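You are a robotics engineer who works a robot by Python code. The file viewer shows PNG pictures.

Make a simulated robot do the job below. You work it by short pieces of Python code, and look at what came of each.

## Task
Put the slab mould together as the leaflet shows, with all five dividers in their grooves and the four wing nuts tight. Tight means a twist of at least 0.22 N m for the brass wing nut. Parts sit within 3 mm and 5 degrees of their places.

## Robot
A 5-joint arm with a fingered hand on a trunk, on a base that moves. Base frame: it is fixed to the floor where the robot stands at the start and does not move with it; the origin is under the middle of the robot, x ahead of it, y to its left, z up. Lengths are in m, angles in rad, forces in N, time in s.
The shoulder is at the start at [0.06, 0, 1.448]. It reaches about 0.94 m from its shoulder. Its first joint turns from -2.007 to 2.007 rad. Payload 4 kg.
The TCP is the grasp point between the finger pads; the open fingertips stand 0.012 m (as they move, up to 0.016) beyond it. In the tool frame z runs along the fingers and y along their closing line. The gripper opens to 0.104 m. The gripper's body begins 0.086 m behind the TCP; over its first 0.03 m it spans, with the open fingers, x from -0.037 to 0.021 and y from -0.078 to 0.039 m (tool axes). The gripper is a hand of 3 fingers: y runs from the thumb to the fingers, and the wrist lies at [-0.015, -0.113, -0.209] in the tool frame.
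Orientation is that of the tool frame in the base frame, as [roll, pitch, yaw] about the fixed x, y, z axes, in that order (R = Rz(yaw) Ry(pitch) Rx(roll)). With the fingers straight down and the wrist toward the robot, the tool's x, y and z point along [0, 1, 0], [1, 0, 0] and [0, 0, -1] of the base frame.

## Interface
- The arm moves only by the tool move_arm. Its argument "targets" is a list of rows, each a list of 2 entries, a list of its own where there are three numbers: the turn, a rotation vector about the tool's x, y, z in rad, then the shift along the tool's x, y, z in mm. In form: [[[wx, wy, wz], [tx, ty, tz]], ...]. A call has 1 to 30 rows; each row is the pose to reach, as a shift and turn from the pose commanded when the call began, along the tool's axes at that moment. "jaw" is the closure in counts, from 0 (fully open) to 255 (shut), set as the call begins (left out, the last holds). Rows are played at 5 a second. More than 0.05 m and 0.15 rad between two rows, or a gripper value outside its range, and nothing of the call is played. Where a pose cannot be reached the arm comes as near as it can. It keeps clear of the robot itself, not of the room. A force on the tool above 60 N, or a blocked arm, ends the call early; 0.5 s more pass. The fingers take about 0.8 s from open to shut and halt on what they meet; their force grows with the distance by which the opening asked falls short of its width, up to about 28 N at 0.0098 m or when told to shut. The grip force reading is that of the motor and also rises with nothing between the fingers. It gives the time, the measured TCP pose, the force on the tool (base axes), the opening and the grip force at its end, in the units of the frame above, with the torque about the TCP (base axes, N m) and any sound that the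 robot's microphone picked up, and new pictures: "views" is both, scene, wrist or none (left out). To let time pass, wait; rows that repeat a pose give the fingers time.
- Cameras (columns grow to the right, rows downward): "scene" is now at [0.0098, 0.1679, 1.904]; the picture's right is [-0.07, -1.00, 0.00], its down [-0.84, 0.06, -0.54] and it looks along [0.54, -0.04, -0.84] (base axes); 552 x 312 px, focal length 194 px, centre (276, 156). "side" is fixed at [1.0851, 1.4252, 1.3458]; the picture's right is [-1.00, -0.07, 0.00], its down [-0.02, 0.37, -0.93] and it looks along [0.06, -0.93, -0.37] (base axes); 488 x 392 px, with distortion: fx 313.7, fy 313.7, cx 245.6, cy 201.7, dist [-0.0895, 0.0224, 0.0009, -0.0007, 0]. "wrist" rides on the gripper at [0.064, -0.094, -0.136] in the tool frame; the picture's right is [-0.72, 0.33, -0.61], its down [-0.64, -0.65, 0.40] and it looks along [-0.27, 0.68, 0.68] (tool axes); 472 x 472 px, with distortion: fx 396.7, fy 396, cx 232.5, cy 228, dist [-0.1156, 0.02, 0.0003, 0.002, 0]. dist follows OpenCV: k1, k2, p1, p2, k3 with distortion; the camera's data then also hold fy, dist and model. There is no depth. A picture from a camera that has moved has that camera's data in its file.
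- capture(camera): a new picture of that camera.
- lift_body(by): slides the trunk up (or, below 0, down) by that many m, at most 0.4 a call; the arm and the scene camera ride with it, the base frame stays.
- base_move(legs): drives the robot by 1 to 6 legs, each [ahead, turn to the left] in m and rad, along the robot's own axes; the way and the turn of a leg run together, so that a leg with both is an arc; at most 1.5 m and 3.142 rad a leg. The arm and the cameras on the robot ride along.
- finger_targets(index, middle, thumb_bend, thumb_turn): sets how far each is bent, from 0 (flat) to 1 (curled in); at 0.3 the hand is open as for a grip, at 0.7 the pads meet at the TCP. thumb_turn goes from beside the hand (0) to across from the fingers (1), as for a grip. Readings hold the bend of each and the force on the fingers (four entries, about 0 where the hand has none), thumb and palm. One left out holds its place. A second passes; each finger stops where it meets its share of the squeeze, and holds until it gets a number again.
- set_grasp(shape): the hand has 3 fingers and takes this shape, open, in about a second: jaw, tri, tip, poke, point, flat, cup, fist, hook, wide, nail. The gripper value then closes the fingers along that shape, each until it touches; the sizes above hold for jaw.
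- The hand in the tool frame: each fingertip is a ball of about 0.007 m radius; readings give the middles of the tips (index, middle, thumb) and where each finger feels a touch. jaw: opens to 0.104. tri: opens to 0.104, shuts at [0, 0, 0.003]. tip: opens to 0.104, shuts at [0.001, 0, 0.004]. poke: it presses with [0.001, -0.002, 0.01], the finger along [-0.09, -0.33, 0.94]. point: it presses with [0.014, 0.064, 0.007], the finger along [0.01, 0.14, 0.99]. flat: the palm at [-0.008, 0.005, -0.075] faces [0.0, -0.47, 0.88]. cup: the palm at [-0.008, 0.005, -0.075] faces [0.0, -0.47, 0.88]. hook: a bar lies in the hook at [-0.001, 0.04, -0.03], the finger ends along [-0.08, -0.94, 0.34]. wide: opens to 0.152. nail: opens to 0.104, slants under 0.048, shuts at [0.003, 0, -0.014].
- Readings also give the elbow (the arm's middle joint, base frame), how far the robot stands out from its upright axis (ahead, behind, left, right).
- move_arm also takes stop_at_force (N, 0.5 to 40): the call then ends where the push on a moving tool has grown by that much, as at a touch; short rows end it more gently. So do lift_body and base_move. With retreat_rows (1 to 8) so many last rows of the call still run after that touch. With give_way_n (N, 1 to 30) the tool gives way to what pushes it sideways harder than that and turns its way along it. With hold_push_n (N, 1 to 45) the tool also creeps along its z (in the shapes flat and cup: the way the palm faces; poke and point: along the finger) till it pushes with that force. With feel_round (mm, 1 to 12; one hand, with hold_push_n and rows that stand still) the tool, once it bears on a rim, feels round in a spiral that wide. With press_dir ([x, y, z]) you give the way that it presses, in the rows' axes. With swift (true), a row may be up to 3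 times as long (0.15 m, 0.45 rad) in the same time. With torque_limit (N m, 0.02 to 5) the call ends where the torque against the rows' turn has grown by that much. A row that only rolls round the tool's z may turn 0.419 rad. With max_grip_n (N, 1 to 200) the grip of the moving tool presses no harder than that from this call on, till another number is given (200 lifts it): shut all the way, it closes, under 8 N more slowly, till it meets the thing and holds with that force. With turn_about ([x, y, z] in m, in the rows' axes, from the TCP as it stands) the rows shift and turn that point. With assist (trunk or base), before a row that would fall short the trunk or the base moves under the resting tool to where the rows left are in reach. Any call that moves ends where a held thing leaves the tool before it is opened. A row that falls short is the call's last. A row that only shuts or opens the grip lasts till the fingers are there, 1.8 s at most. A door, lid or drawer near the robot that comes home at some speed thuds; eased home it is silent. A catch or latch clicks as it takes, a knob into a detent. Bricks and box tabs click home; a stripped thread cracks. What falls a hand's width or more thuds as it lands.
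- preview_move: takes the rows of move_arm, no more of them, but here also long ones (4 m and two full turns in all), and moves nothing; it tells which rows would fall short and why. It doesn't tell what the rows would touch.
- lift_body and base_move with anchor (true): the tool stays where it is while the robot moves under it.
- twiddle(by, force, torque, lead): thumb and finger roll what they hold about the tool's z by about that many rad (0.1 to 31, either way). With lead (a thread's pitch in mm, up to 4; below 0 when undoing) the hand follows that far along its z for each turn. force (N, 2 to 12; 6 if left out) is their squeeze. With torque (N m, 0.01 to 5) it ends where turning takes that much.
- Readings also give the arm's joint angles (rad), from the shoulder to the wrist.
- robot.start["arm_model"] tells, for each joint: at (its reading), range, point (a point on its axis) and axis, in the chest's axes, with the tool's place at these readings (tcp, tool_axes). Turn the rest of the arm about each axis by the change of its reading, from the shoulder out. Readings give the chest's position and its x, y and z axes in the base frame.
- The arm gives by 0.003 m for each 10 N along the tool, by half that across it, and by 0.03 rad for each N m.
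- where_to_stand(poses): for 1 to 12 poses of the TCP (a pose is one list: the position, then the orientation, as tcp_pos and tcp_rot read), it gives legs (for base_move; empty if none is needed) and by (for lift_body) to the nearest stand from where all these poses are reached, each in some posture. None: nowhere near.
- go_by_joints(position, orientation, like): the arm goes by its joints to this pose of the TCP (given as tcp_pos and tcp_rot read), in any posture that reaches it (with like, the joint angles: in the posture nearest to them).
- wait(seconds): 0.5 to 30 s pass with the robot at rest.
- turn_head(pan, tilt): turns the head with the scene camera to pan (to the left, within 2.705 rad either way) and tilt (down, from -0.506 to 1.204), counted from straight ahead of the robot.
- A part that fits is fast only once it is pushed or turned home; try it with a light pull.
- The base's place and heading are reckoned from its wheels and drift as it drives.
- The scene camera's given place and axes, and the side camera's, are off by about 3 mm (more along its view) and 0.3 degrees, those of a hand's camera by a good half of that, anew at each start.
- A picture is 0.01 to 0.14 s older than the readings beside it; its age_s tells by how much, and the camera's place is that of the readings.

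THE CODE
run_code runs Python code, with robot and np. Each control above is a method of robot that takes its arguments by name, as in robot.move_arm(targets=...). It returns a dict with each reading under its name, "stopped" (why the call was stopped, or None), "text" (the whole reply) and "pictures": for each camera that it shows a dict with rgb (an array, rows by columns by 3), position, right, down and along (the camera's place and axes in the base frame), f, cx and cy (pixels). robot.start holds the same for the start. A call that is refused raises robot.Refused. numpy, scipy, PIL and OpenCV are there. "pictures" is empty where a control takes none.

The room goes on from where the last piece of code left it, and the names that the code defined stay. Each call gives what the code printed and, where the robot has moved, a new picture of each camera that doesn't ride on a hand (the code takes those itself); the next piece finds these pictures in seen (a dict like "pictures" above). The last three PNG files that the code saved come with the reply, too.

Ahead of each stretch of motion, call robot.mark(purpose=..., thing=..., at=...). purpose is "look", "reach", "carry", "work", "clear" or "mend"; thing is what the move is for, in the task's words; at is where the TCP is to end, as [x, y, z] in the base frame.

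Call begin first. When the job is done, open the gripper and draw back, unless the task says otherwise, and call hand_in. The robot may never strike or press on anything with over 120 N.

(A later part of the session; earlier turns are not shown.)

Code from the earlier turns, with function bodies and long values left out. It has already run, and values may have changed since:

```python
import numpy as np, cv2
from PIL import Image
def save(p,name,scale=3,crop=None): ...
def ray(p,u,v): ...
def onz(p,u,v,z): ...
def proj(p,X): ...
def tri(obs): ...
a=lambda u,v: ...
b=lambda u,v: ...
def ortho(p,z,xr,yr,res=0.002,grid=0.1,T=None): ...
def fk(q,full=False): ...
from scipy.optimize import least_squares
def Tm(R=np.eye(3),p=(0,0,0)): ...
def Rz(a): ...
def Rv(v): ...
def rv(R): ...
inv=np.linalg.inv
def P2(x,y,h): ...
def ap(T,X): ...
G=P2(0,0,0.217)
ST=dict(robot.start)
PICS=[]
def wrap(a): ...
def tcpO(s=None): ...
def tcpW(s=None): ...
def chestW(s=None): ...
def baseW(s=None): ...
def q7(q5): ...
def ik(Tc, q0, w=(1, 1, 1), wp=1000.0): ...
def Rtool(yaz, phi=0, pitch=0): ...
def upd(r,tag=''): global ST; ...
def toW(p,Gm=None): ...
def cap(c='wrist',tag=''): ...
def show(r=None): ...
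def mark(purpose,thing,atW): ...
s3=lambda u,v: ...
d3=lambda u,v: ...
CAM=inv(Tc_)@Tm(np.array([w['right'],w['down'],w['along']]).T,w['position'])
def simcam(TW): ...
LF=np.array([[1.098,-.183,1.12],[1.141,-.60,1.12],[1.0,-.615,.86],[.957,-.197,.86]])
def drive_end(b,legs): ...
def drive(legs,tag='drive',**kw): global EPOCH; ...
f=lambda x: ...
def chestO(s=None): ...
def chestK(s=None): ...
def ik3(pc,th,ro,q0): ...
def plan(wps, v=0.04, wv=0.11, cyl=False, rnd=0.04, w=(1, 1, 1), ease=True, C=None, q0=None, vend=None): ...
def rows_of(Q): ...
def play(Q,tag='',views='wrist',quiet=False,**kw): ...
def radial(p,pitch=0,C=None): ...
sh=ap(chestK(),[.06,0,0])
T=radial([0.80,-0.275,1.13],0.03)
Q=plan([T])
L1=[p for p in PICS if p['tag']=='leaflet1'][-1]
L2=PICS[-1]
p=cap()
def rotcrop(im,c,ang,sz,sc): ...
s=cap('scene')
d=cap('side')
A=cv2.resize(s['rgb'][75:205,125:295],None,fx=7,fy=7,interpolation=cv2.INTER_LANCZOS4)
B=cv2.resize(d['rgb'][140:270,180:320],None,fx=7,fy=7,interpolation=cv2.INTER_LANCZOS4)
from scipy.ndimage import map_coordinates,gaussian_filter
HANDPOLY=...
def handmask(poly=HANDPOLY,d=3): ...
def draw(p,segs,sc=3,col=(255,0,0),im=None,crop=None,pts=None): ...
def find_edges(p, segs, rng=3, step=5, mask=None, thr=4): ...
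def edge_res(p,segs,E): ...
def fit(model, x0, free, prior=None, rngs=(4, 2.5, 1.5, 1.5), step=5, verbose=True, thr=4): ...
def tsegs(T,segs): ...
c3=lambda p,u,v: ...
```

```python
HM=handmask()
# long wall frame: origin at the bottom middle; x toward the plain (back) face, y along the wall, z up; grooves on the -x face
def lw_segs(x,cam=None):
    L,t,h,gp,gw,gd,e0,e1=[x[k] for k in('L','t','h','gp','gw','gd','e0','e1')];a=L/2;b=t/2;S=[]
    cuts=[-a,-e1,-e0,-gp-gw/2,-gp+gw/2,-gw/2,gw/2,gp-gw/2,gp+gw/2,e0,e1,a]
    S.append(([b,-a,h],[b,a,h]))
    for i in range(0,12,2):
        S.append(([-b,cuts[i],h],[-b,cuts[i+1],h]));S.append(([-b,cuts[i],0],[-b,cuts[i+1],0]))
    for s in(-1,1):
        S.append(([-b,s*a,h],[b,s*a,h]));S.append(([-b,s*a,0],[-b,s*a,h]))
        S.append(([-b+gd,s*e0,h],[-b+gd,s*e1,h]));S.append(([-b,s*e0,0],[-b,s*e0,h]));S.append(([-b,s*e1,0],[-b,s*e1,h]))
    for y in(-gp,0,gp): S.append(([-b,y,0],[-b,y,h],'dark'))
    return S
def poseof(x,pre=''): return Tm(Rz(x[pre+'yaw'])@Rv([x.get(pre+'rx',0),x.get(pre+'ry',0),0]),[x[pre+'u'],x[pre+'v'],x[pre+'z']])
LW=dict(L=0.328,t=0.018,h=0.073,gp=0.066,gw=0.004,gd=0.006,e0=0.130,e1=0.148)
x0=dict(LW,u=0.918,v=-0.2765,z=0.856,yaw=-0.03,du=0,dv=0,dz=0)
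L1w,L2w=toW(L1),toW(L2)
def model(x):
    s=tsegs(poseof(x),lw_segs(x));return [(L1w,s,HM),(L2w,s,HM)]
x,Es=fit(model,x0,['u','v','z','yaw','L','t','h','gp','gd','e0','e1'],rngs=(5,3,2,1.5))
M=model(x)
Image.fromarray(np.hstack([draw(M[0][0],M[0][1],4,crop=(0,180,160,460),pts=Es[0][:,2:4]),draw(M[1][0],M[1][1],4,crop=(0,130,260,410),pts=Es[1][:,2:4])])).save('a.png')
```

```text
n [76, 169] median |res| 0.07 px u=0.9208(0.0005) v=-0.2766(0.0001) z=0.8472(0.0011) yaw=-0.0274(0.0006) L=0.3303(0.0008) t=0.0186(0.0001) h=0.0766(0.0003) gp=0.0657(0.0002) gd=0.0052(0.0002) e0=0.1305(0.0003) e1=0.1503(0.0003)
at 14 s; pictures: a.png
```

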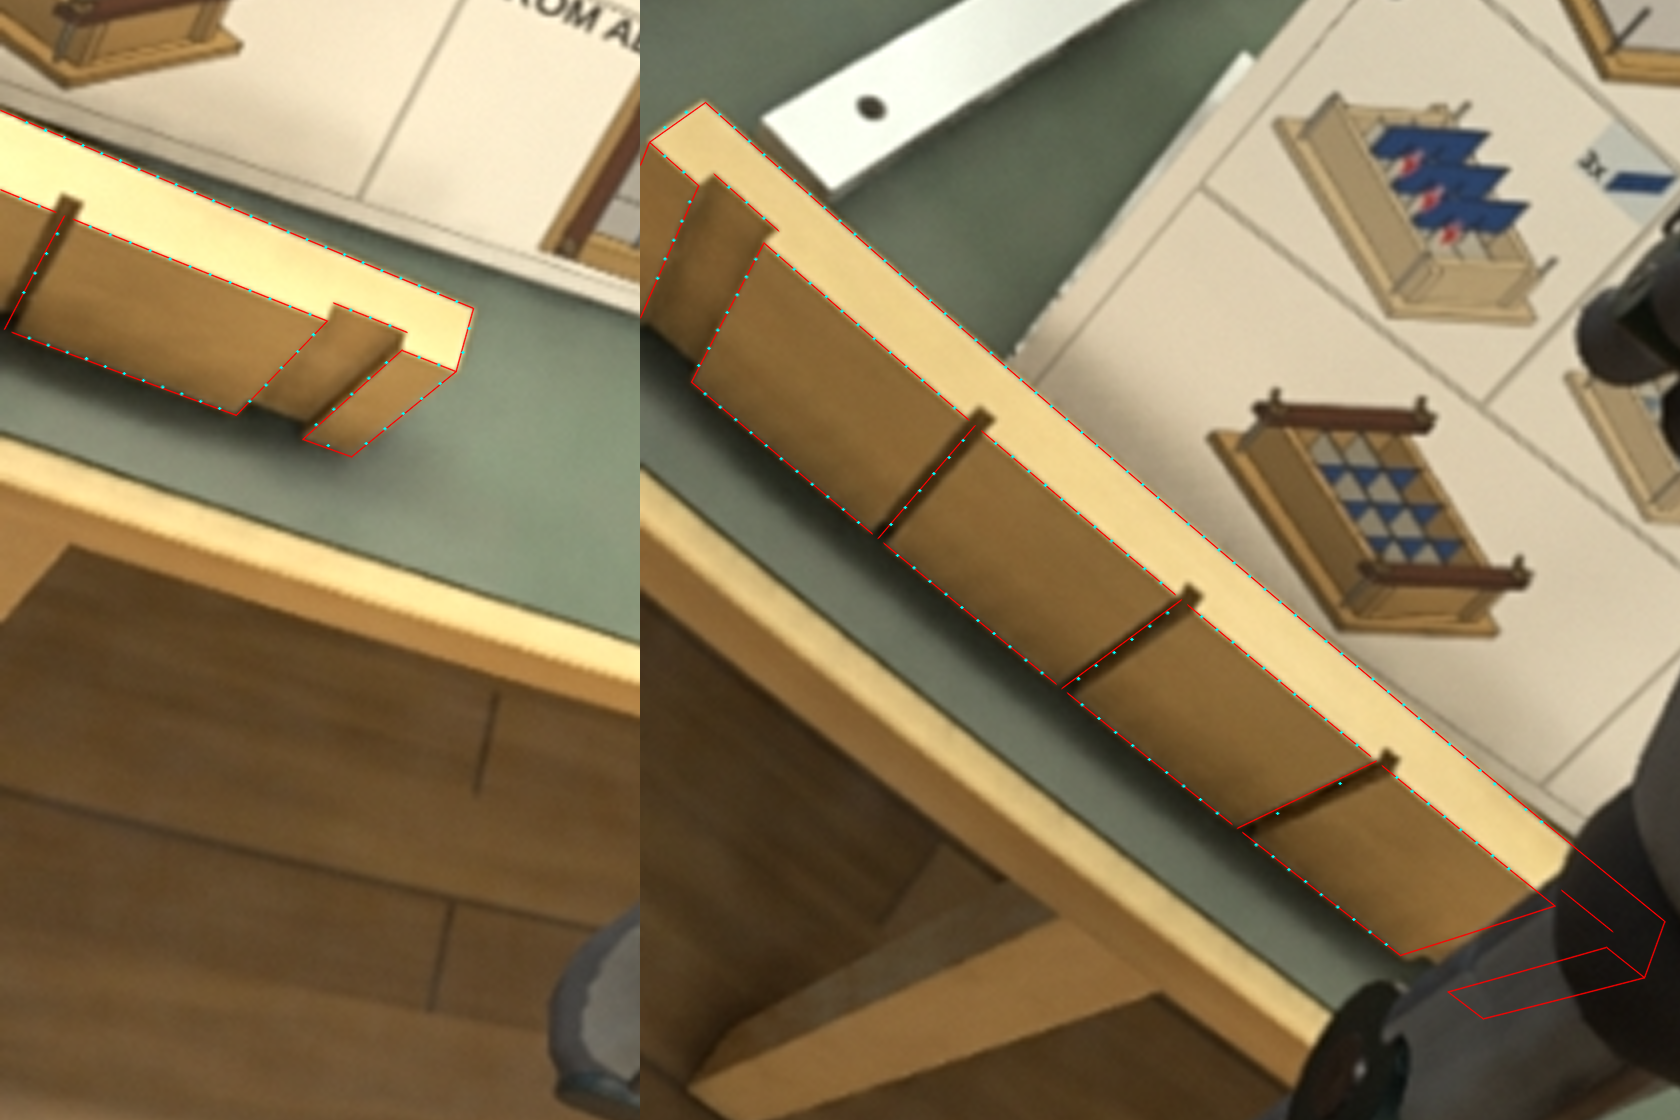

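```python
A_T=np.array([0,0.6018,0.7986]);WR_T=np.array([-0.0152,-0.1135,-0.2093])
def offplane(T,C=None):
    # angle between the roll axis and the arm's plane (0 when the pose is reachable)
    C=chestK() if C is None else C;sh=ap(C,[.06,0,0]);d=(ap(T,WR_T)-sh)[:2];d/=np.linalg.norm(d);a=T[:3,:3]@A_T
    return d[0]*a[1]-d[1]*a[0]
from scipy.optimize import brentq
def grasp_pose(p,yaz,C=None,lo=-1.2,hi=1.2):
    phi=brentq(lambda f:offplane(Tm(Rtool(yaz,f),p),C),lo,hi);return Tm(Rtool(yaz,phi),p),phi
def jaw(o): return int(round(np.clip(255*(1-o/0.104),0,255)))
T,phi=grasp_pose([0.917,-0.277,0.965],-0.027);print(phi)
T1=T.copy();T1[:3,3]=[0.905,-0.277,1.02]
Q=plan([T1,T]);print(len(Q),Q[-1])
mark('reach','long wall (first)',[0.917,-0.277,0.912])
r=play(Q,'lw1 pre',jaw=jaw(0.052));L3=PICS[-1];print(r['fingertips'],r['bend'])
x1=dict(x,u=0.9164,z=0.856,L=0.3234,t=0.018,h=0.075,gp=0.0643,e0=.1278,e1=.1471)
Image.fromarray(draw(toW(L3),tsegs(poseof(x1),lw_segs(x1)))).save('a.png')
```

```text
0.025318209306943486
9 [-1.6327  1.2267  0.      1.8736  0.     -0.6048  0.0422]
t 16.0 stop None | tcpW [ 0.9153 -0.2763  0.9653] y [ 0.9998 -0.0198  0.0016] z [ 0.002   0.02   -0.9998] | F [ 0.1522  0.2384 -0.7   ] M [-0.0358  0.0228  0.    ] open 0.0509 grip 0.1 | q [-1.634  1.229  1.876 -0.609  0.037] base [ 0.4245 -0.2389 -1.622 ] chest z 1.4476
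   >> ["joints allow a turn about the tool's z of: [0.0, 0.0]"]
[[0.0055, 0.033, 0.0044], [-0.0108, 0.0338, 0.0036], [0.0007, -0.0335, 0.0028]] [0.5, 0.5, 0.5, 1.0]
at 16 s; pictures: scene, side, a.png
```

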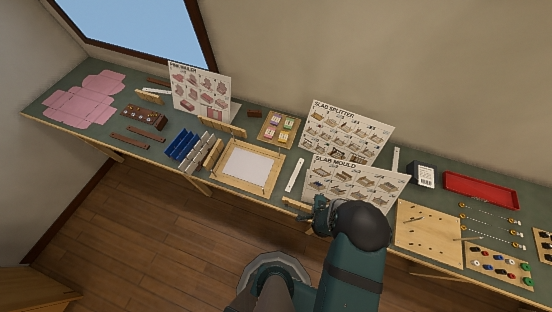

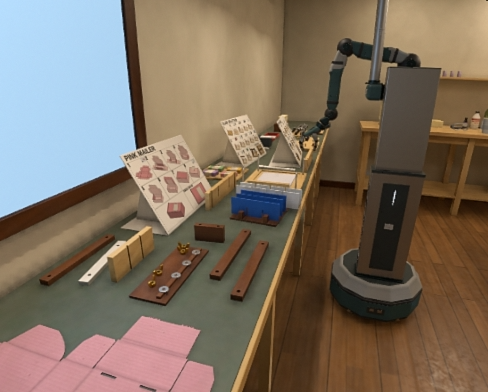

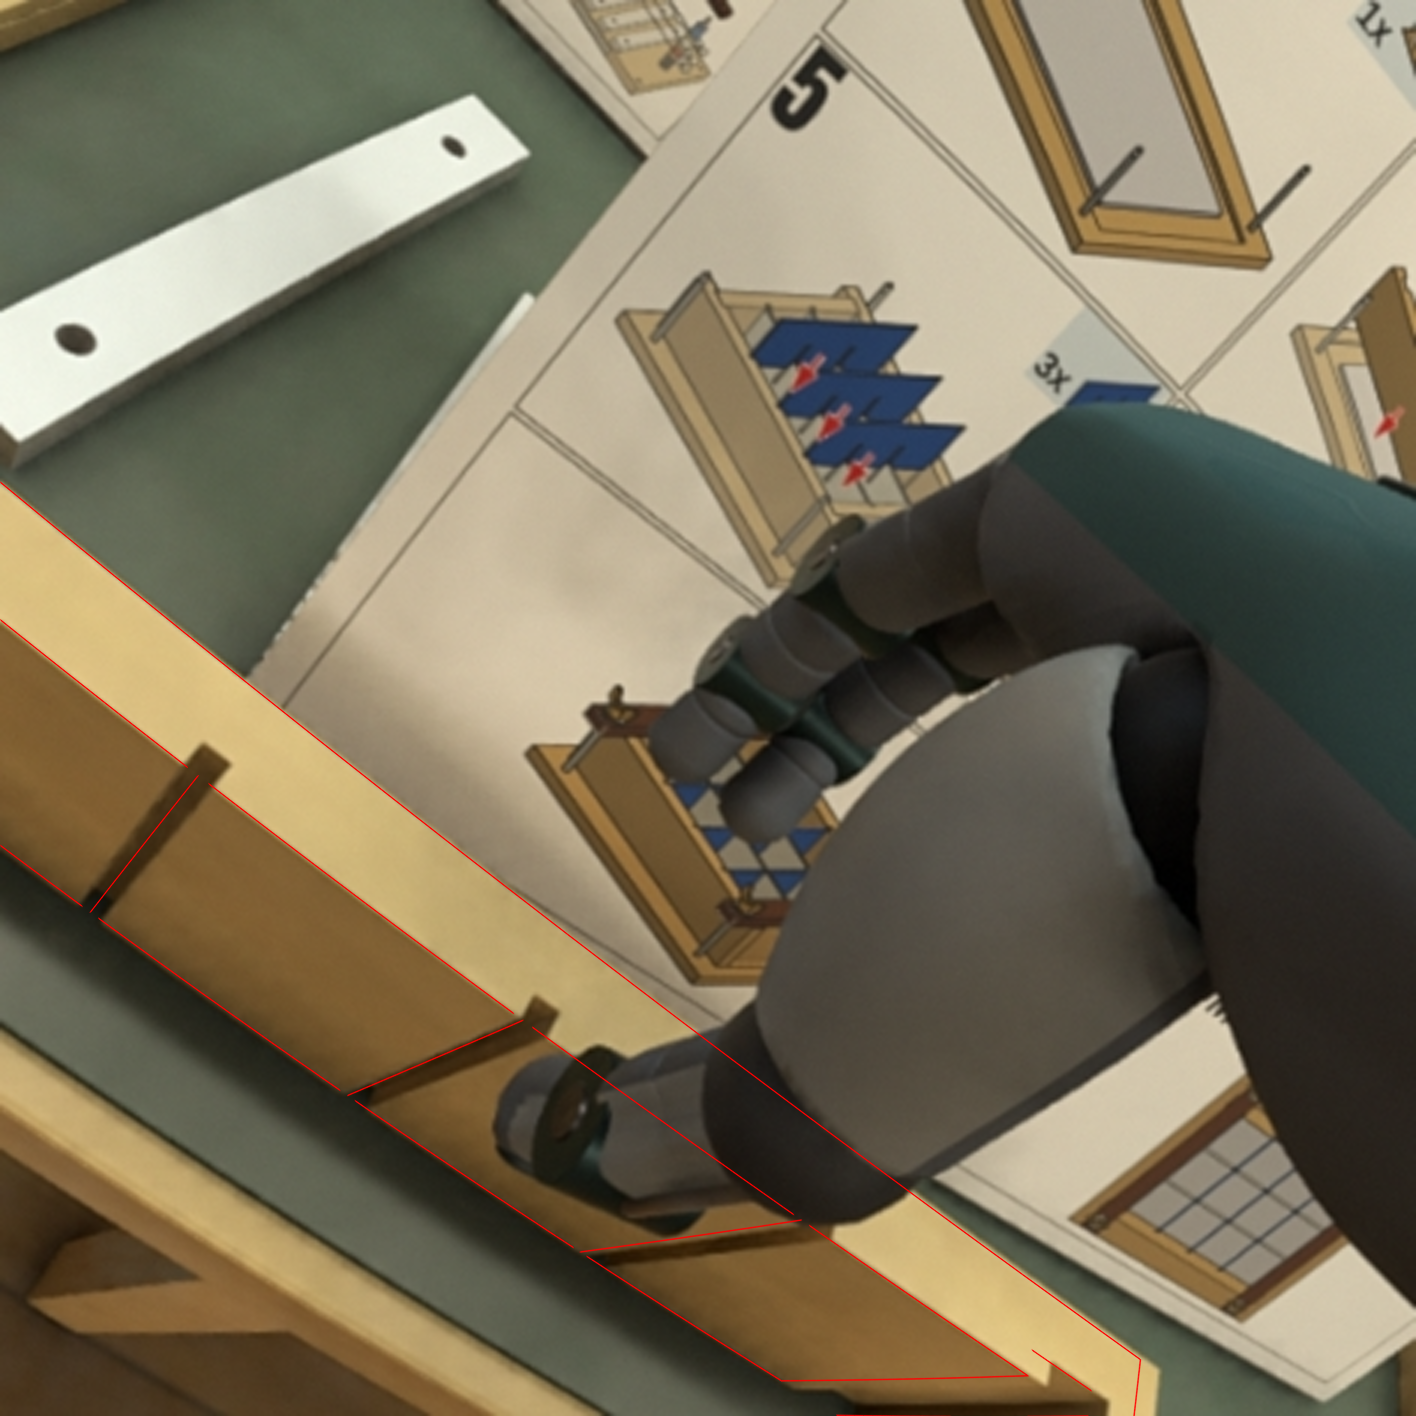

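```python
PALM=np.array([(472,150),(385,130),(350,131),(330,146),(322,175),(330,220),(300,236),(262,275),(248,325),(232,350),(232,385),(262,410),(290,410),(400,335),(405,365),(440,420),(472,445)])
def camT(p): return Tm(np.array([p['right'],p['down'],p['along']]).T,p['position'])
def withT(p,C):
    q=p if p.get('_own') else dict(p)
    if 'sm' not in p: p['sm']=gaussian_filter(p['rgb'].astype(np.float32),(0.6,0.6,0))
    q=dict(p);q['position']=C[:3,3];q['right']=C[:3,0];q['down']=C[:3,1];q['along']=C[:3,2];return q
def automask(p):
    m=np.zeros((472,472),np.uint8);cv2.fillPoly(m,[PALM.astype(np.int32)],1)
    c=simcam(np.eye(4));f=proj(c,p['st']['fingertips'])
    for i,(k,wd) in enumerate([((320,172),50),((325,205),44),((262,368),62)]):
        cv2.line(m,tuple(f[i].astype(int)),k,1,wd)
    mid=(f[0]+np.array([320,172]))/2+np.array([-4,-8]);cv2.circle(m,tuple(mid.astype(int)),26,1,-1)
    cv2.circle(m,tuple((f[2]+np.array([22,8])).astype(int)),38,1,-1)
    return cv2.dilate(m,np.ones((5,5),np.uint8))>0
for p in (robot.start['pictures']['wrist'],L1,L2,L3):
    s=p.get('st',robot.start);C=inv(tcpO(s))@camT(p);print(C[:3,3],rv(CAM[:3,:3].T@C[:3,:3]))
def dT(x,k): return Tm(Rv([x.get(k+a,0) for a in('rx','ry','rz')]),[x.get(k+a,0) for a in('x','y','z')])
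K6=['x','y','z','rx','ry','rz']
def lw_segs(x,camp=None):
    L,t,h,gp,gw,gd,e0,e1=[x[k] for k in('L','t','h','gp','gw','gd','e0','e1')];a=L/2;b=t/2;S=[]
    cuts=[-a,-e1,-e0,-gp-gw/2,-gp+gw/2,-gw/2,gw/2,gp-gw/2,gp+gw/2,e0,e1,a]
    S.append(([b,-a,h],[b,a,h]))
    for i in range(0,12,2):
        S.append(([-b,cuts[i],h],[-b,cuts[i+1],h]));S.append(([-b,cuts[i],0],[-b,cuts[i+1],0]))
    for s in(-1,1):
        S.append(([-b,s*a,h],[b,s*a,h]));S.append(([-b,s*a,0],[-b,s*a,h]))
    for i in range(1,11,2):
        S.append(([-b+gd,cuts[i],h],[-b+gd,cuts[i+1],h]))
        for j,pol in((i,1),(i+1,-1)):
            S.append(([-b,cuts[j],0],[-b,cuts[j],h])+((pol,) if 2<i<8 else ()));S.append(([-b,cuts[j],h],[-b+gd,cuts[j],h]))
    return S
views=[L1,L2,L3];VW=[toW(p) for p in views];MK=[automask(p) for p in views]
x0=dict(x1,gd=0.005,gw=0.0045);pr={}
for i in range(3):
    for a in K6: x0['c%d%s'%(i,a)]=0;pr['c%d%s'%(i,a)]=(0,0.0005 if len(a)==1 else 0.002)
def model(x):
    s=tsegs(poseof(x),lw_segs(x));return [(withT(p,camT(p)@dT(x,'c%d'%i)),s,MK[i]) for i,p in enumerate(VW)]
for p in VW: withT(p,np.eye(4))
x,Es=fit(model,x0,['u','v','z','yaw','L','t','h','gp','gd','gw','e0','e1']+list(pr),pr,rngs=(6,4,2,1.5))
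M=model(x);im=draw(M[2][0],M[2][1],3,pts=Es[2][:,2:4]);mm=cv2.resize(MK[2].astype(np.uint8),None,fx=3,fy=3,interpolation=0)>0;im[mm]=im[mm]//2+60
Image.fromarray(im).save('a.png')
```

```text
[ 0.0641 -0.0956 -0.1342] [-0. -0. -0.]
[ 0.0648 -0.0945 -0.1353] [-0.0013 -0.0012 -0.0015]
[ 0.0652 -0.095  -0.1361] [-0.0024 -0.0012  0.0004]
[ 0.0648 -0.0935 -0.1353] [-0.0016 -0.0013  0.0007]
n [82, 195, 263] median |res| 0.07 px u=0.9138(0.0007) v=-0.2767(0.0005) z=0.8612(0.0013) yaw=-0.0259(0.0014) L=0.3230(0.0012) t=0.0178(0.0001) h=0.0740(0.0004) gp=0.0648(0.0003) gd=0.0049(0.0001) gw=0.0052(0.0001) e0=0.1277(0.0005) e1=0.1467(0.0005) c0x=-0.0000(0.0005) c0y=0.0000(0.0004) c0z=-0.0002(0.0005) c0rx=-0.0015(0.0014) c0ry=-0.0007(0.0014) c0rz=-0.0005(0.0015) c1x=0.0002(0.0004) c1y=0.0000(0.0004) c1z=0.0002(0.0005) c1rx=0.0001(0.0013) c1ry=0.0017(0.0013) c1rz=-0.0018(0.0012) c2x=-0.0002(0.0004) c2y=-0.0000(0.0004) c2z=0.0000(0.0005) c2rx=-0.0003(0.0013) c2ry=-0.0014(0.0012) c2rz=0.0010(0.0011)
at 16 s; pictures: a.png
```

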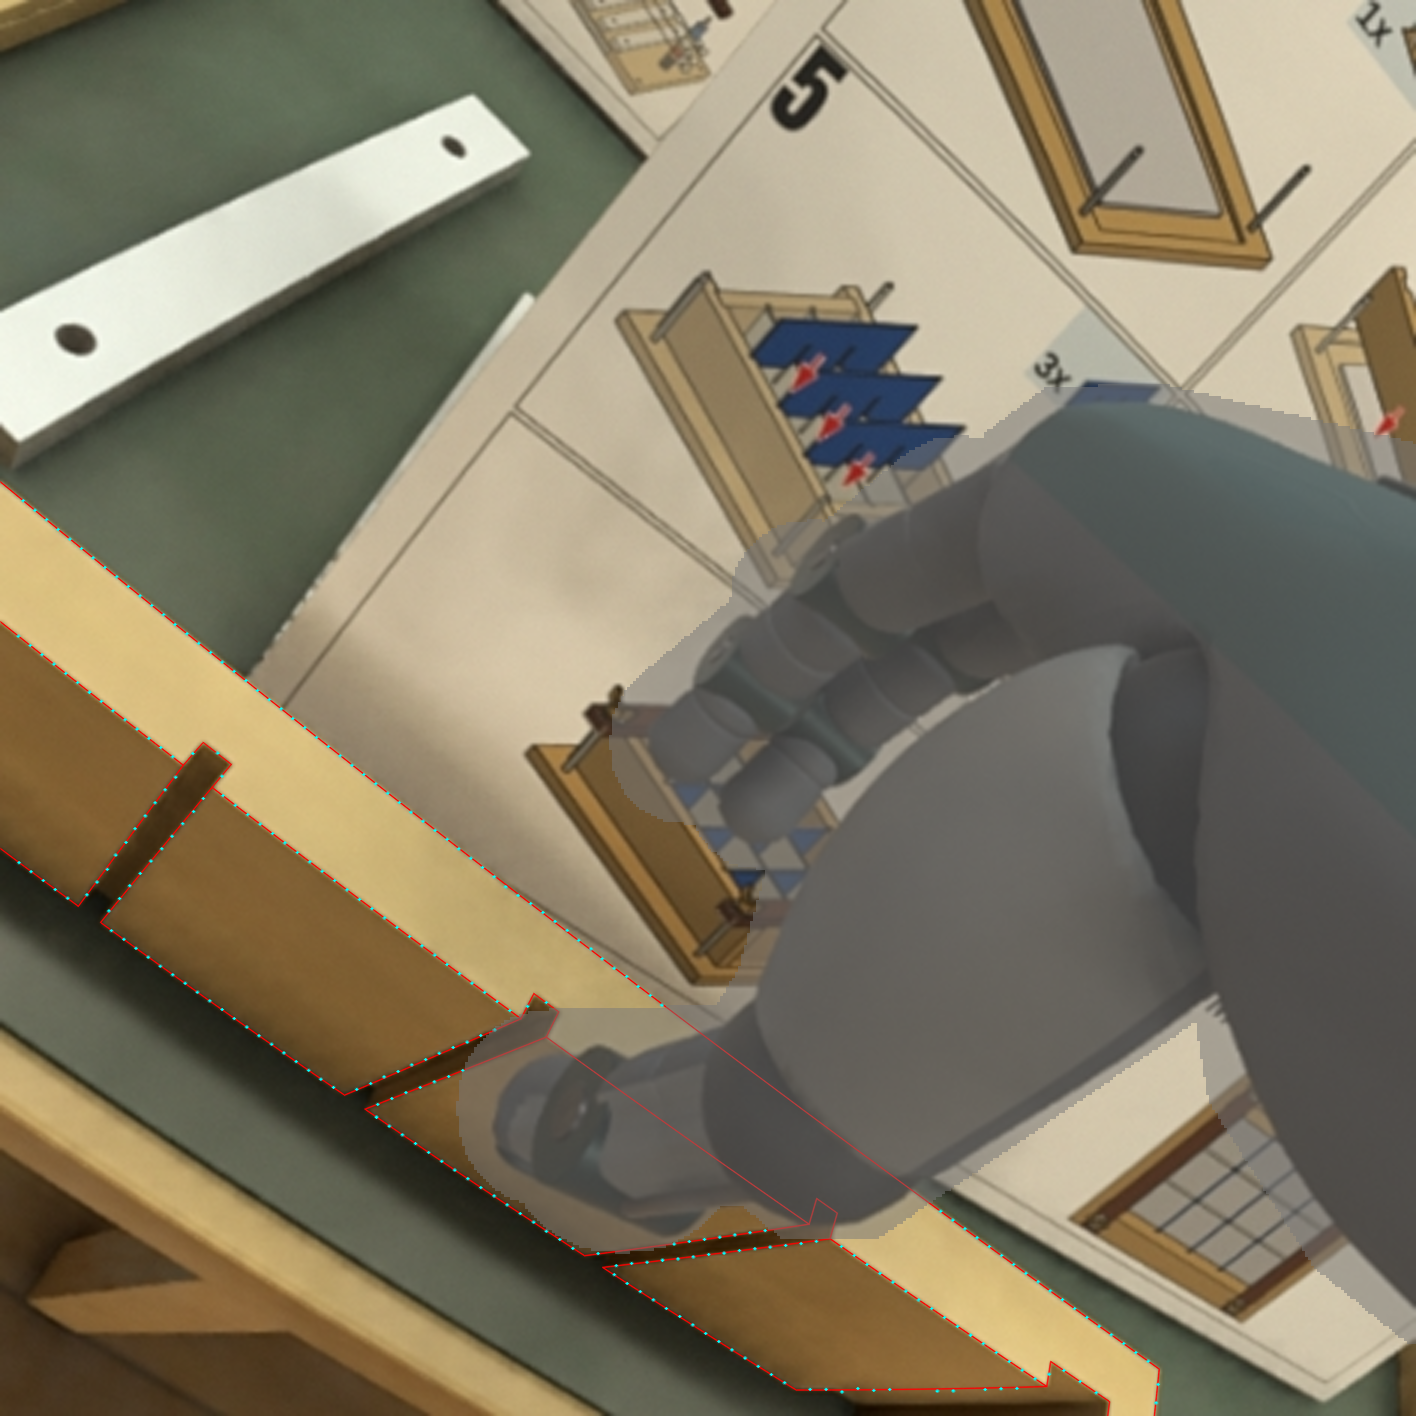

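```python
def meanCAM():
    Cs=[inv(tcpO(p['st']))@camT(p) for p in PICS if p['cam']=='wrist'];t=np.unique(np.round([np.r_[C[:3,3],rv(CAM[:3,:3].T@C[:3,:3])] for C in Cs],6),axis=0)
    m=t.mean(0);return Tm(CAM[:3,:3]@Rv(m[3:]),m[:3]),t.std(0),len(t)
CAM,sd,n=meanCAM();print(CAM,sd,n)
LW=dict(L=0.327,t=0.018,h=0.075,gp=0.0656,gw=0.0052,gd=0.005,e0=0.1292,e1=0.1486)
T,phi=grasp_pose([0.9145,-0.2767,0.917],-0.026);print(phi)
Q=plan([T],v=0.025);print(len(Q),Q[-1])
r=play(Q,'lw1 down');L4=PICS[-1]
def hold(n=3,**kw):
    return play([np.array(ST['joint angles'])]*(n+1),**kw)
r=hold(1,tag='lw1 grip',jaw=255);L5=PICS[-1];print(r['text'])
Image.fromarray(np.hstack([draw(toW(p),tsegs(poseof(x),lw_segs(x)),2) for p in (L4,L5)])).save('a.png')
```

```text
[[-0.7188 -0.6413 -0.2686  0.0647]
 [ 0.3273 -0.6529  0.683  -0.0946]
 [-0.6134  0.403   0.6793 -0.1352]
 [ 0.      0.      0.      1.    ]] [0.0004 0.0008 0.0007 0.0009 0.0005 0.0009] 4
0.02590351758477111
5 [-1.6328  1.3695  0.      1.7601  0.     -0.6342  0.0432]
t 17.3 stop None | tcpW [ 0.9178 -0.2759  0.9166] y [ 0.9996 -0.0259  0.0056] z [ 0.0063  0.0278 -0.9996] | F [ 0.5959 -0.3806  1.    ] M [-0.0043  0.0195  0.01  ] open 0.0513 grip 0.0 | q [-1.635  1.37   1.754 -0.635  0.045] base [ 0.4245 -0.2389 -1.622 ] chest z 1.4476
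   >> ["joints allow a turn about the tool's z of: [0.0, 0.0]"]
t 19.2 stop None | tcpW [ 0.9166 -0.2755  0.9169] y [ 0.9996 -0.0259  0.0056] z [ 0.0063  0.0278 -0.9996] | F [1.2049 0.5729 0.8   ] M [ 0.0119 -0.0076 -0.01  ] open 0.0088 grip 24.2 | q [-1.635  1.368  1.756 -0.635  0.045] base [ 0.4245 -0.2389 -1.622 ] chest z 1.4476
   >> ['mean force: [0.18, 0.18, 0.29]', 'touch: [[0.0056, 0.0027, 0.0058], [-0.0111, 0.0025, 0.0039], [-0.0006, -0.0161, 0.0027]]', "joints allow a turn about the tool's z of: [0.0, 0.0]"]
time_s: 19.2
tcp_pos: [0.8358, -0.4664, 0.9169]
tcp_rot: [3.136, -0.028, 1.328]
wrist_force: [1.3, 0.3, 0.8]
mean force: [0.18, 0.18, 0.29]
wrist_torque: [0.01, -0.01, -0.01]
opening: 0.0088
grip_force: 24.2
shape: jaw
bend: [0.66, 0.69, 0.6, 1.0]
finger forces: [2.5, 0.3, 0.1, 0.0, 2.2, 0.0]
fingertips: [[0.0061, 0.0073, 0.0062], [-0.0111, 0.0074, 0.0044], [-0.0005, -0.0236, 0.0041]]
touch: [[0.0056, 0.0027, 0.0058], [-0.0111, 0.0025, 0.0039], [-0.0006, -0.0161, 0.0027]]
joint angles: [-1.635, 1.368, 0.0, 1.756, 0.0, -0.635, 0.045]
elbow: [0.6774, -0.4494, 1.4765]
joints allow a turn about the tool's z of: [0.0, 0.0]
trunk travel left (down, up): [-0.961, 0.029]
robot x, y, heading: [0.3631, -0.3247, -1.839]
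stands out: [0.286, 0.286, 0.546, 0.326]
chest position: [0.3615, -0.3219, 1.4476]
chest axes: [[-0.2687, -0.9632, 0.0], [0.9632, -0.2687, -0.0003], [0.0003, 0.0, 1.0]]
head pan, tilt: [1.948, 1.1]
at 19 s; pictures: scene, side, a.png
```

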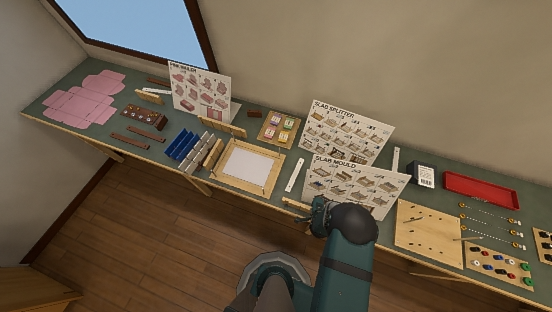

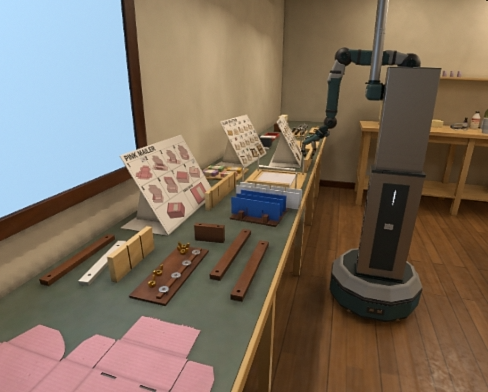

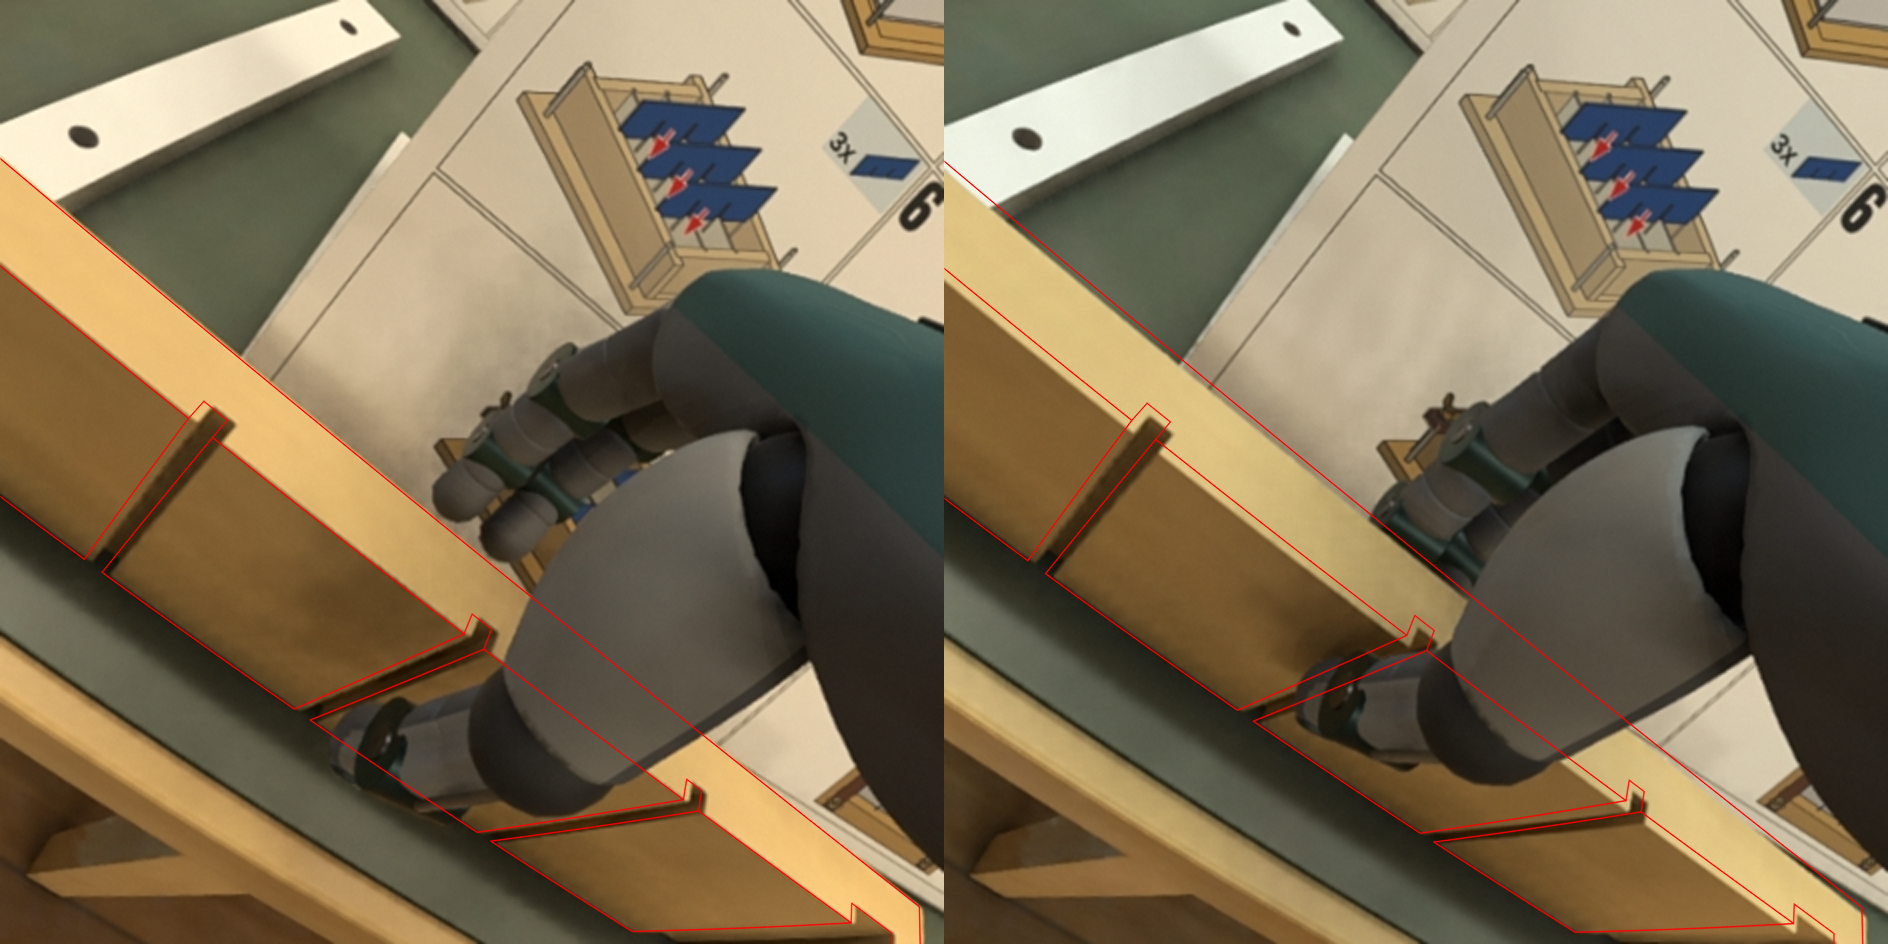

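```python
r=upd(robot.wait(seconds=0.7));show(r)
def fing(r=None):
    r=r or ST;print('bend',r['bend'],'ff',r['finger forces'],'tips',r['fingertips'],'touch',r.get('touch'))
fing();L6=cap()
def inhand(p,segf,dims,T0,rngs=(8,5,3,1.5),mask=None,verbose=True,prior=None,out=None):
    # pose of a part in the tool frame, from a hand picture
    c=withT(p,CAM);mk=automask(p) if mask is None else mask;S=segf(dims)
    x0={a:0. for a in K6}
    mod=lambda x:[(c,tsegs(T0@dT(x,''),S),mk)]
    x,Es=fit(mod,x0,K6,prior,rngs=rngs,verbose=verbose);T=T0@dT(x,'')
    if out: Image.fromarray(draw(c,tsegs(T,S),3,pts=Es[0][:,2:4])).save(out)
    return T
for p in (L4,L5,L6):
    H=inhand(p,lw_segs,LW,inv(tcpW(p['st']))@poseof(dict(x,z=0.859,u=0.9135)),out='a.png');Wp=G@camT(p)@inv(CAM)@H
    print('in tool: grip point',ap(H,[0,0,0.055]),'world',Wp[:3,3],rv(Wp[:3,:3]))
```

```text
t 19.9 stop None | tcpW [ 0.9175 -0.2751  0.9164] y [ 0.9997 -0.0249  0.0036] z [ 0.0042  0.0259 -0.9997] | F [0.1738 0.1407 0.1   ] M [-0.0314  0.0033 -0.05  ] open 0.0066 grip 28.5 | q [-1.635  1.37   1.754 -0.635  0.044] base [ 0.4245 -0.2389 -1.622 ] chest z 1.4476
bend [0.7, 0.7, 0.61, 1.0] ff [16.5, 11.5, 0.0, 0.0, 28.2, 0.1] tips [[0.0069, 0.0068, 0.0039], [-0.0083, 0.0076, 0.0039], [0.0012, -0.0195, 0.0026]] touch [[0.0065, 0.0028, 0.0043], [-0.0077, 0.0036, 0.0042], [0.0, -0.0151, 0.0024]]
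n [314] median |res| 0.06 px x=0.0011(0.0001) y=-0.0021(0.0001) z=-0.0006(0.0001) rx=0.0015(0.0007) ry=-0.0002(0.0007) rz=0.0012(0.0005)
in tool: grip point [-0.0033 -0.0032  0.003 ] world [ 0.9154 -0.2794  0.8587] [-0.0002 -0.0012 -0.0275]
n [295] median |res| 0.06 px x=-0.0001(0.0001) y=-0.0019(0.0001) z=-0.0008(0.0001) rx=0.0014(0.0009) ry=-0.0298(0.0007) rz=0.0011(0.0006)
in tool: grip point [-0.0034 -0.0049  0.0036] world [ 0.9156 -0.2794  0.8587] [-0.0007 -0.0318 -0.0274]
n [297] median |res| 0.06 px x=0.0007(0.0001) y=-0.0016(0.0001) z=-0.0006(0.0001) rx=0.0010(0.0009) ry=-0.0111(0.0007) rz=-0.0094(0.0007)
in tool: grip point [-0.0035 -0.004   0.0029] world [ 0.9151 -0.2799  0.8587] [ 0.0004 -0.014  -0.0387]
at 20 s; pictures: scene, side, a.png
```

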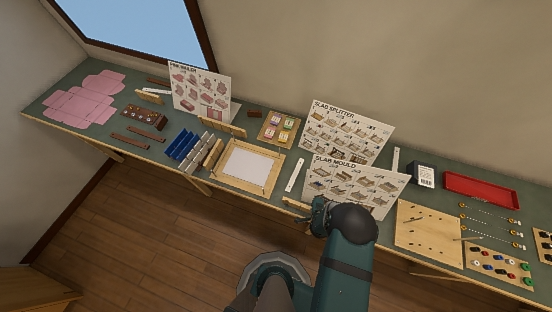

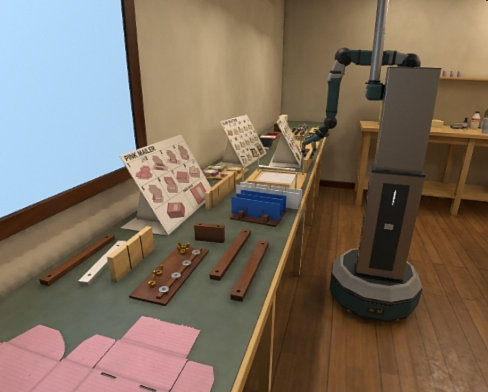

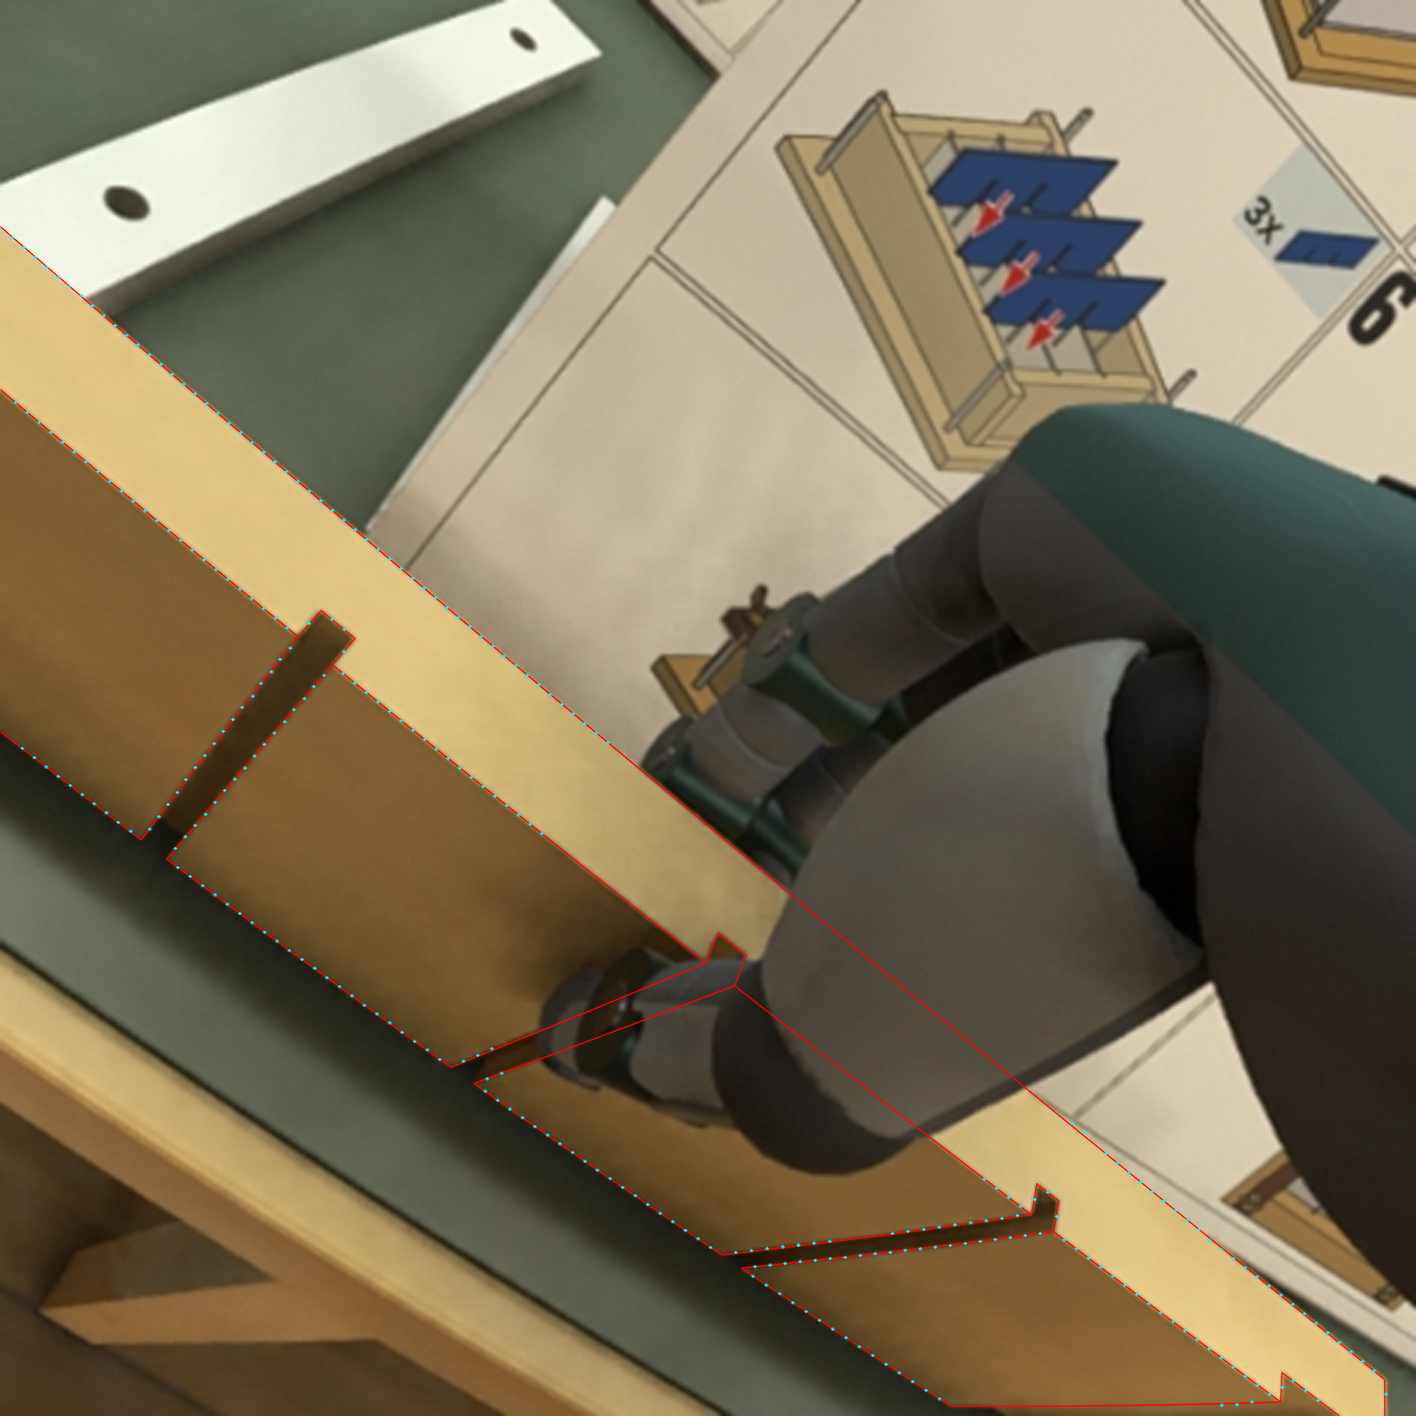

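```python
H_LW=H.copy()
S2=[p for p in PICS if p['cam']=='scene'][-1];D2=[p for p in PICS if p['cam']=='side'][-1]
c7=lambda u,v:(toW(S2),125+(u+.5)/7-.5,75+(v+.5)/7-.5)
d7=lambda u,v:(toW(D2),180+(u-1190+.5)/7-.5,140+(v+.5)/7-.5)
print('white',np.array([onz(*c7(u,v),0.877) for u,v in[(768,505),(1047,602),(972,783),(680,680)]]))
print('outer',np.array([onz(*c7(u,v),0.877) for u,v in[(752,438),(1128,562),(1008,862),(590,712)]]))
print('stud bases',np.array([onz(*c7(u,v),0.877) for u,v in[(770,462),(1083,563),(970,833),(640,712)]]))
print('stud tops',np.array([onz(*c7(u,v),0.985) for u,v in[(746,400),(1082,508),(963,793),(604,668)]]))
print('tri tops',tri([c7(746,400),d7(1634,197)]),tri([c7(1082,508),d7(1738,122)]),tri([c7(604,668),d7(2005,230)]))
print('L2: white corner',onz(*c3(L2,131,133),0.877),'outer',onz(*c3(L2,285,173),0.877),'recess',onz(*c3(L2,211,172),0.877),'stud',onz(*c3(L2,211,130),0.877),'bottom',onz(*c3(L2,277,195),0.859))
print('far wall',[onz(*c7(u,v),0.934) for u,v in[(512,290),(845,392)]])
save(L2,'a.png',10,(0,0,130,130))
```

```text
white [[ 1.1311  0.2575  0.877 ]
 [ 1.1195 -0.0013  0.877 ]
 [ 0.9523  0.0039  0.877 ]
 [ 0.9588  0.2583  0.877 ]]
outer [[ 1.1894  0.299   0.877 ]
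 [ 1.1767 -0.0543  0.877 ]
 [ 0.9024 -0.0436  0.877 ]
 [ 0.9109  0.3146  0.877 ]]
stud bases [[ 1.1716  0.2736  0.877 ]
 [ 1.1638 -0.0185  0.877 ]
 [ 0.9144 -0.0084  0.877 ]
 [ 0.9236  0.2766  0.877 ]]
stud tops [[ 1.1648  0.2692  0.985 ]
 [ 1.1555 -0.0187  0.985 ]
 [ 0.9124 -0.0107  0.985 ]
 [ 0.918   0.2699  0.985 ]]
tri tops (array([1.1676, 0.2766, 0.9638]), [0.0079, 0.0079]) (array([ 1.1688, -0.0137,  0.9473]), [0.0064, 0.0064]) (array([0.9194, 0.2807, 0.9604]), [0.0054, 0.0054])
L2: white corner [1.1306 0.0009 0.877 ] outer [ 1.1842 -0.0505  0.877 ] recess [ 1.1478 -0.0327  0.877 ] stud [ 1.1702 -0.0147  0.877 ] bottom [ 1.1895 -0.0507  0.859 ]
far wall [array([1.2346, 0.5402, 0.934 ]), array([1.2274, 0.2168, 0.934 ])]
at 20 s; pictures: a.png
```

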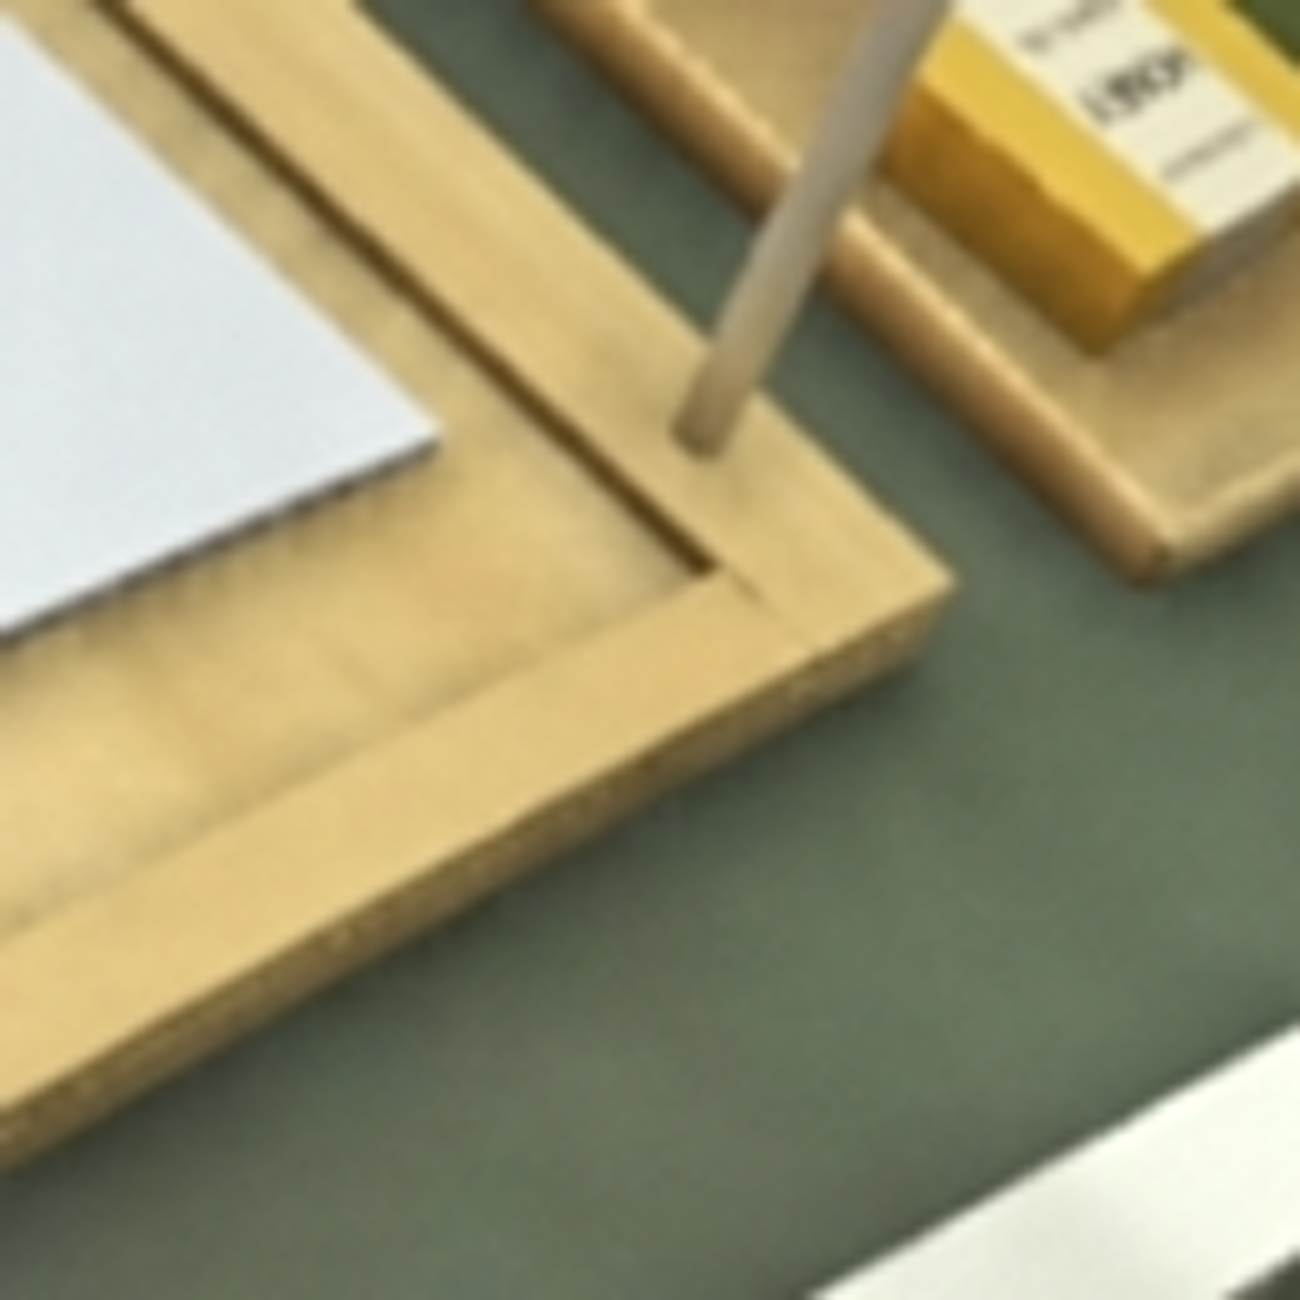

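```python
def tcpC(p=None):
    # TCP pose (W) from the hand camera's data, which bear less noise
    p=p or [q for q in PICS if q['cam']=='wrist'][-1];return G@camT(p)@inv(CAM)
def shifted(T,d): T=T.copy();T[:3,3]+=np.array(d);return T
mark('carry','long wall (first)',[1.145,0.13,0.93])
Q=plan([shifted(tcpW(),[0,0,0.15])],v=0.04);print(len(Q),Q[-1])
r=play(Q,'lw1 lift');fing()
H_LW=inhand(PICS[-1],lw_segs,LW,H_LW,out='a.png');Wp=tcpC()@H_LW;print(ap(H_LW,[0,0,0.055]),Wp[:3,3],rv(Wp[:3,:3]))
```

```text
7 [-1.635   0.931   0.      2.0616  0.     -0.5008  0.0436]
t 21.5 stop None | tcpW [ 0.9177 -0.2759  1.0663] y [ 0.9997 -0.0248 -0.0006] z [ 0.      0.024  -0.9997] | F [-0.5959  0.3806 -3.8   ] M [0.0369 0.0184 0.01  ] open 0.0049 grip 27.6 | q [-1.635  0.93   2.061 -0.497  0.044] base [ 0.4245 -0.2389 -1.622 ] chest z 1.4476
   >> ['touch: [[0.0063, 0.003, 0.0045], [-0.0142, 0.0015, 0.0039], [0.0009, -0.0145, 0.0038]]', "joints allow a turn about the tool's z of: [0.0, 0.0]"]
bend [0.7, 0.7, 0.61, 1.0] ff [17.6, 10.4, 0.0, 0.0, 28.0, 0.0] tips [[0.0061, 0.0063, 0.004], [-0.0146, 0.0069, 0.0041], [0.0012, -0.0195, 0.0026]] touch [[0.0063, 0.003, 0.0045], [-0.0142, 0.0015, 0.0039], [0.0009, -0.0145, 0.0038]]
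n [284] median |res| 0.06 px x=0.0002(0.0001) y=0.0014(0.0001) z=-0.0003(0.0001) rx=0.0286(0.0010) ry=-0.0130(0.0007) rz=-0.0677(0.0008)
[-0.0036 -0.0045  0.0033] [ 0.9162 -0.2782  1.009 ] [ 0.0291 -0.0229 -0.1037]
at 21 s; pictures: scene, side, a.png
```

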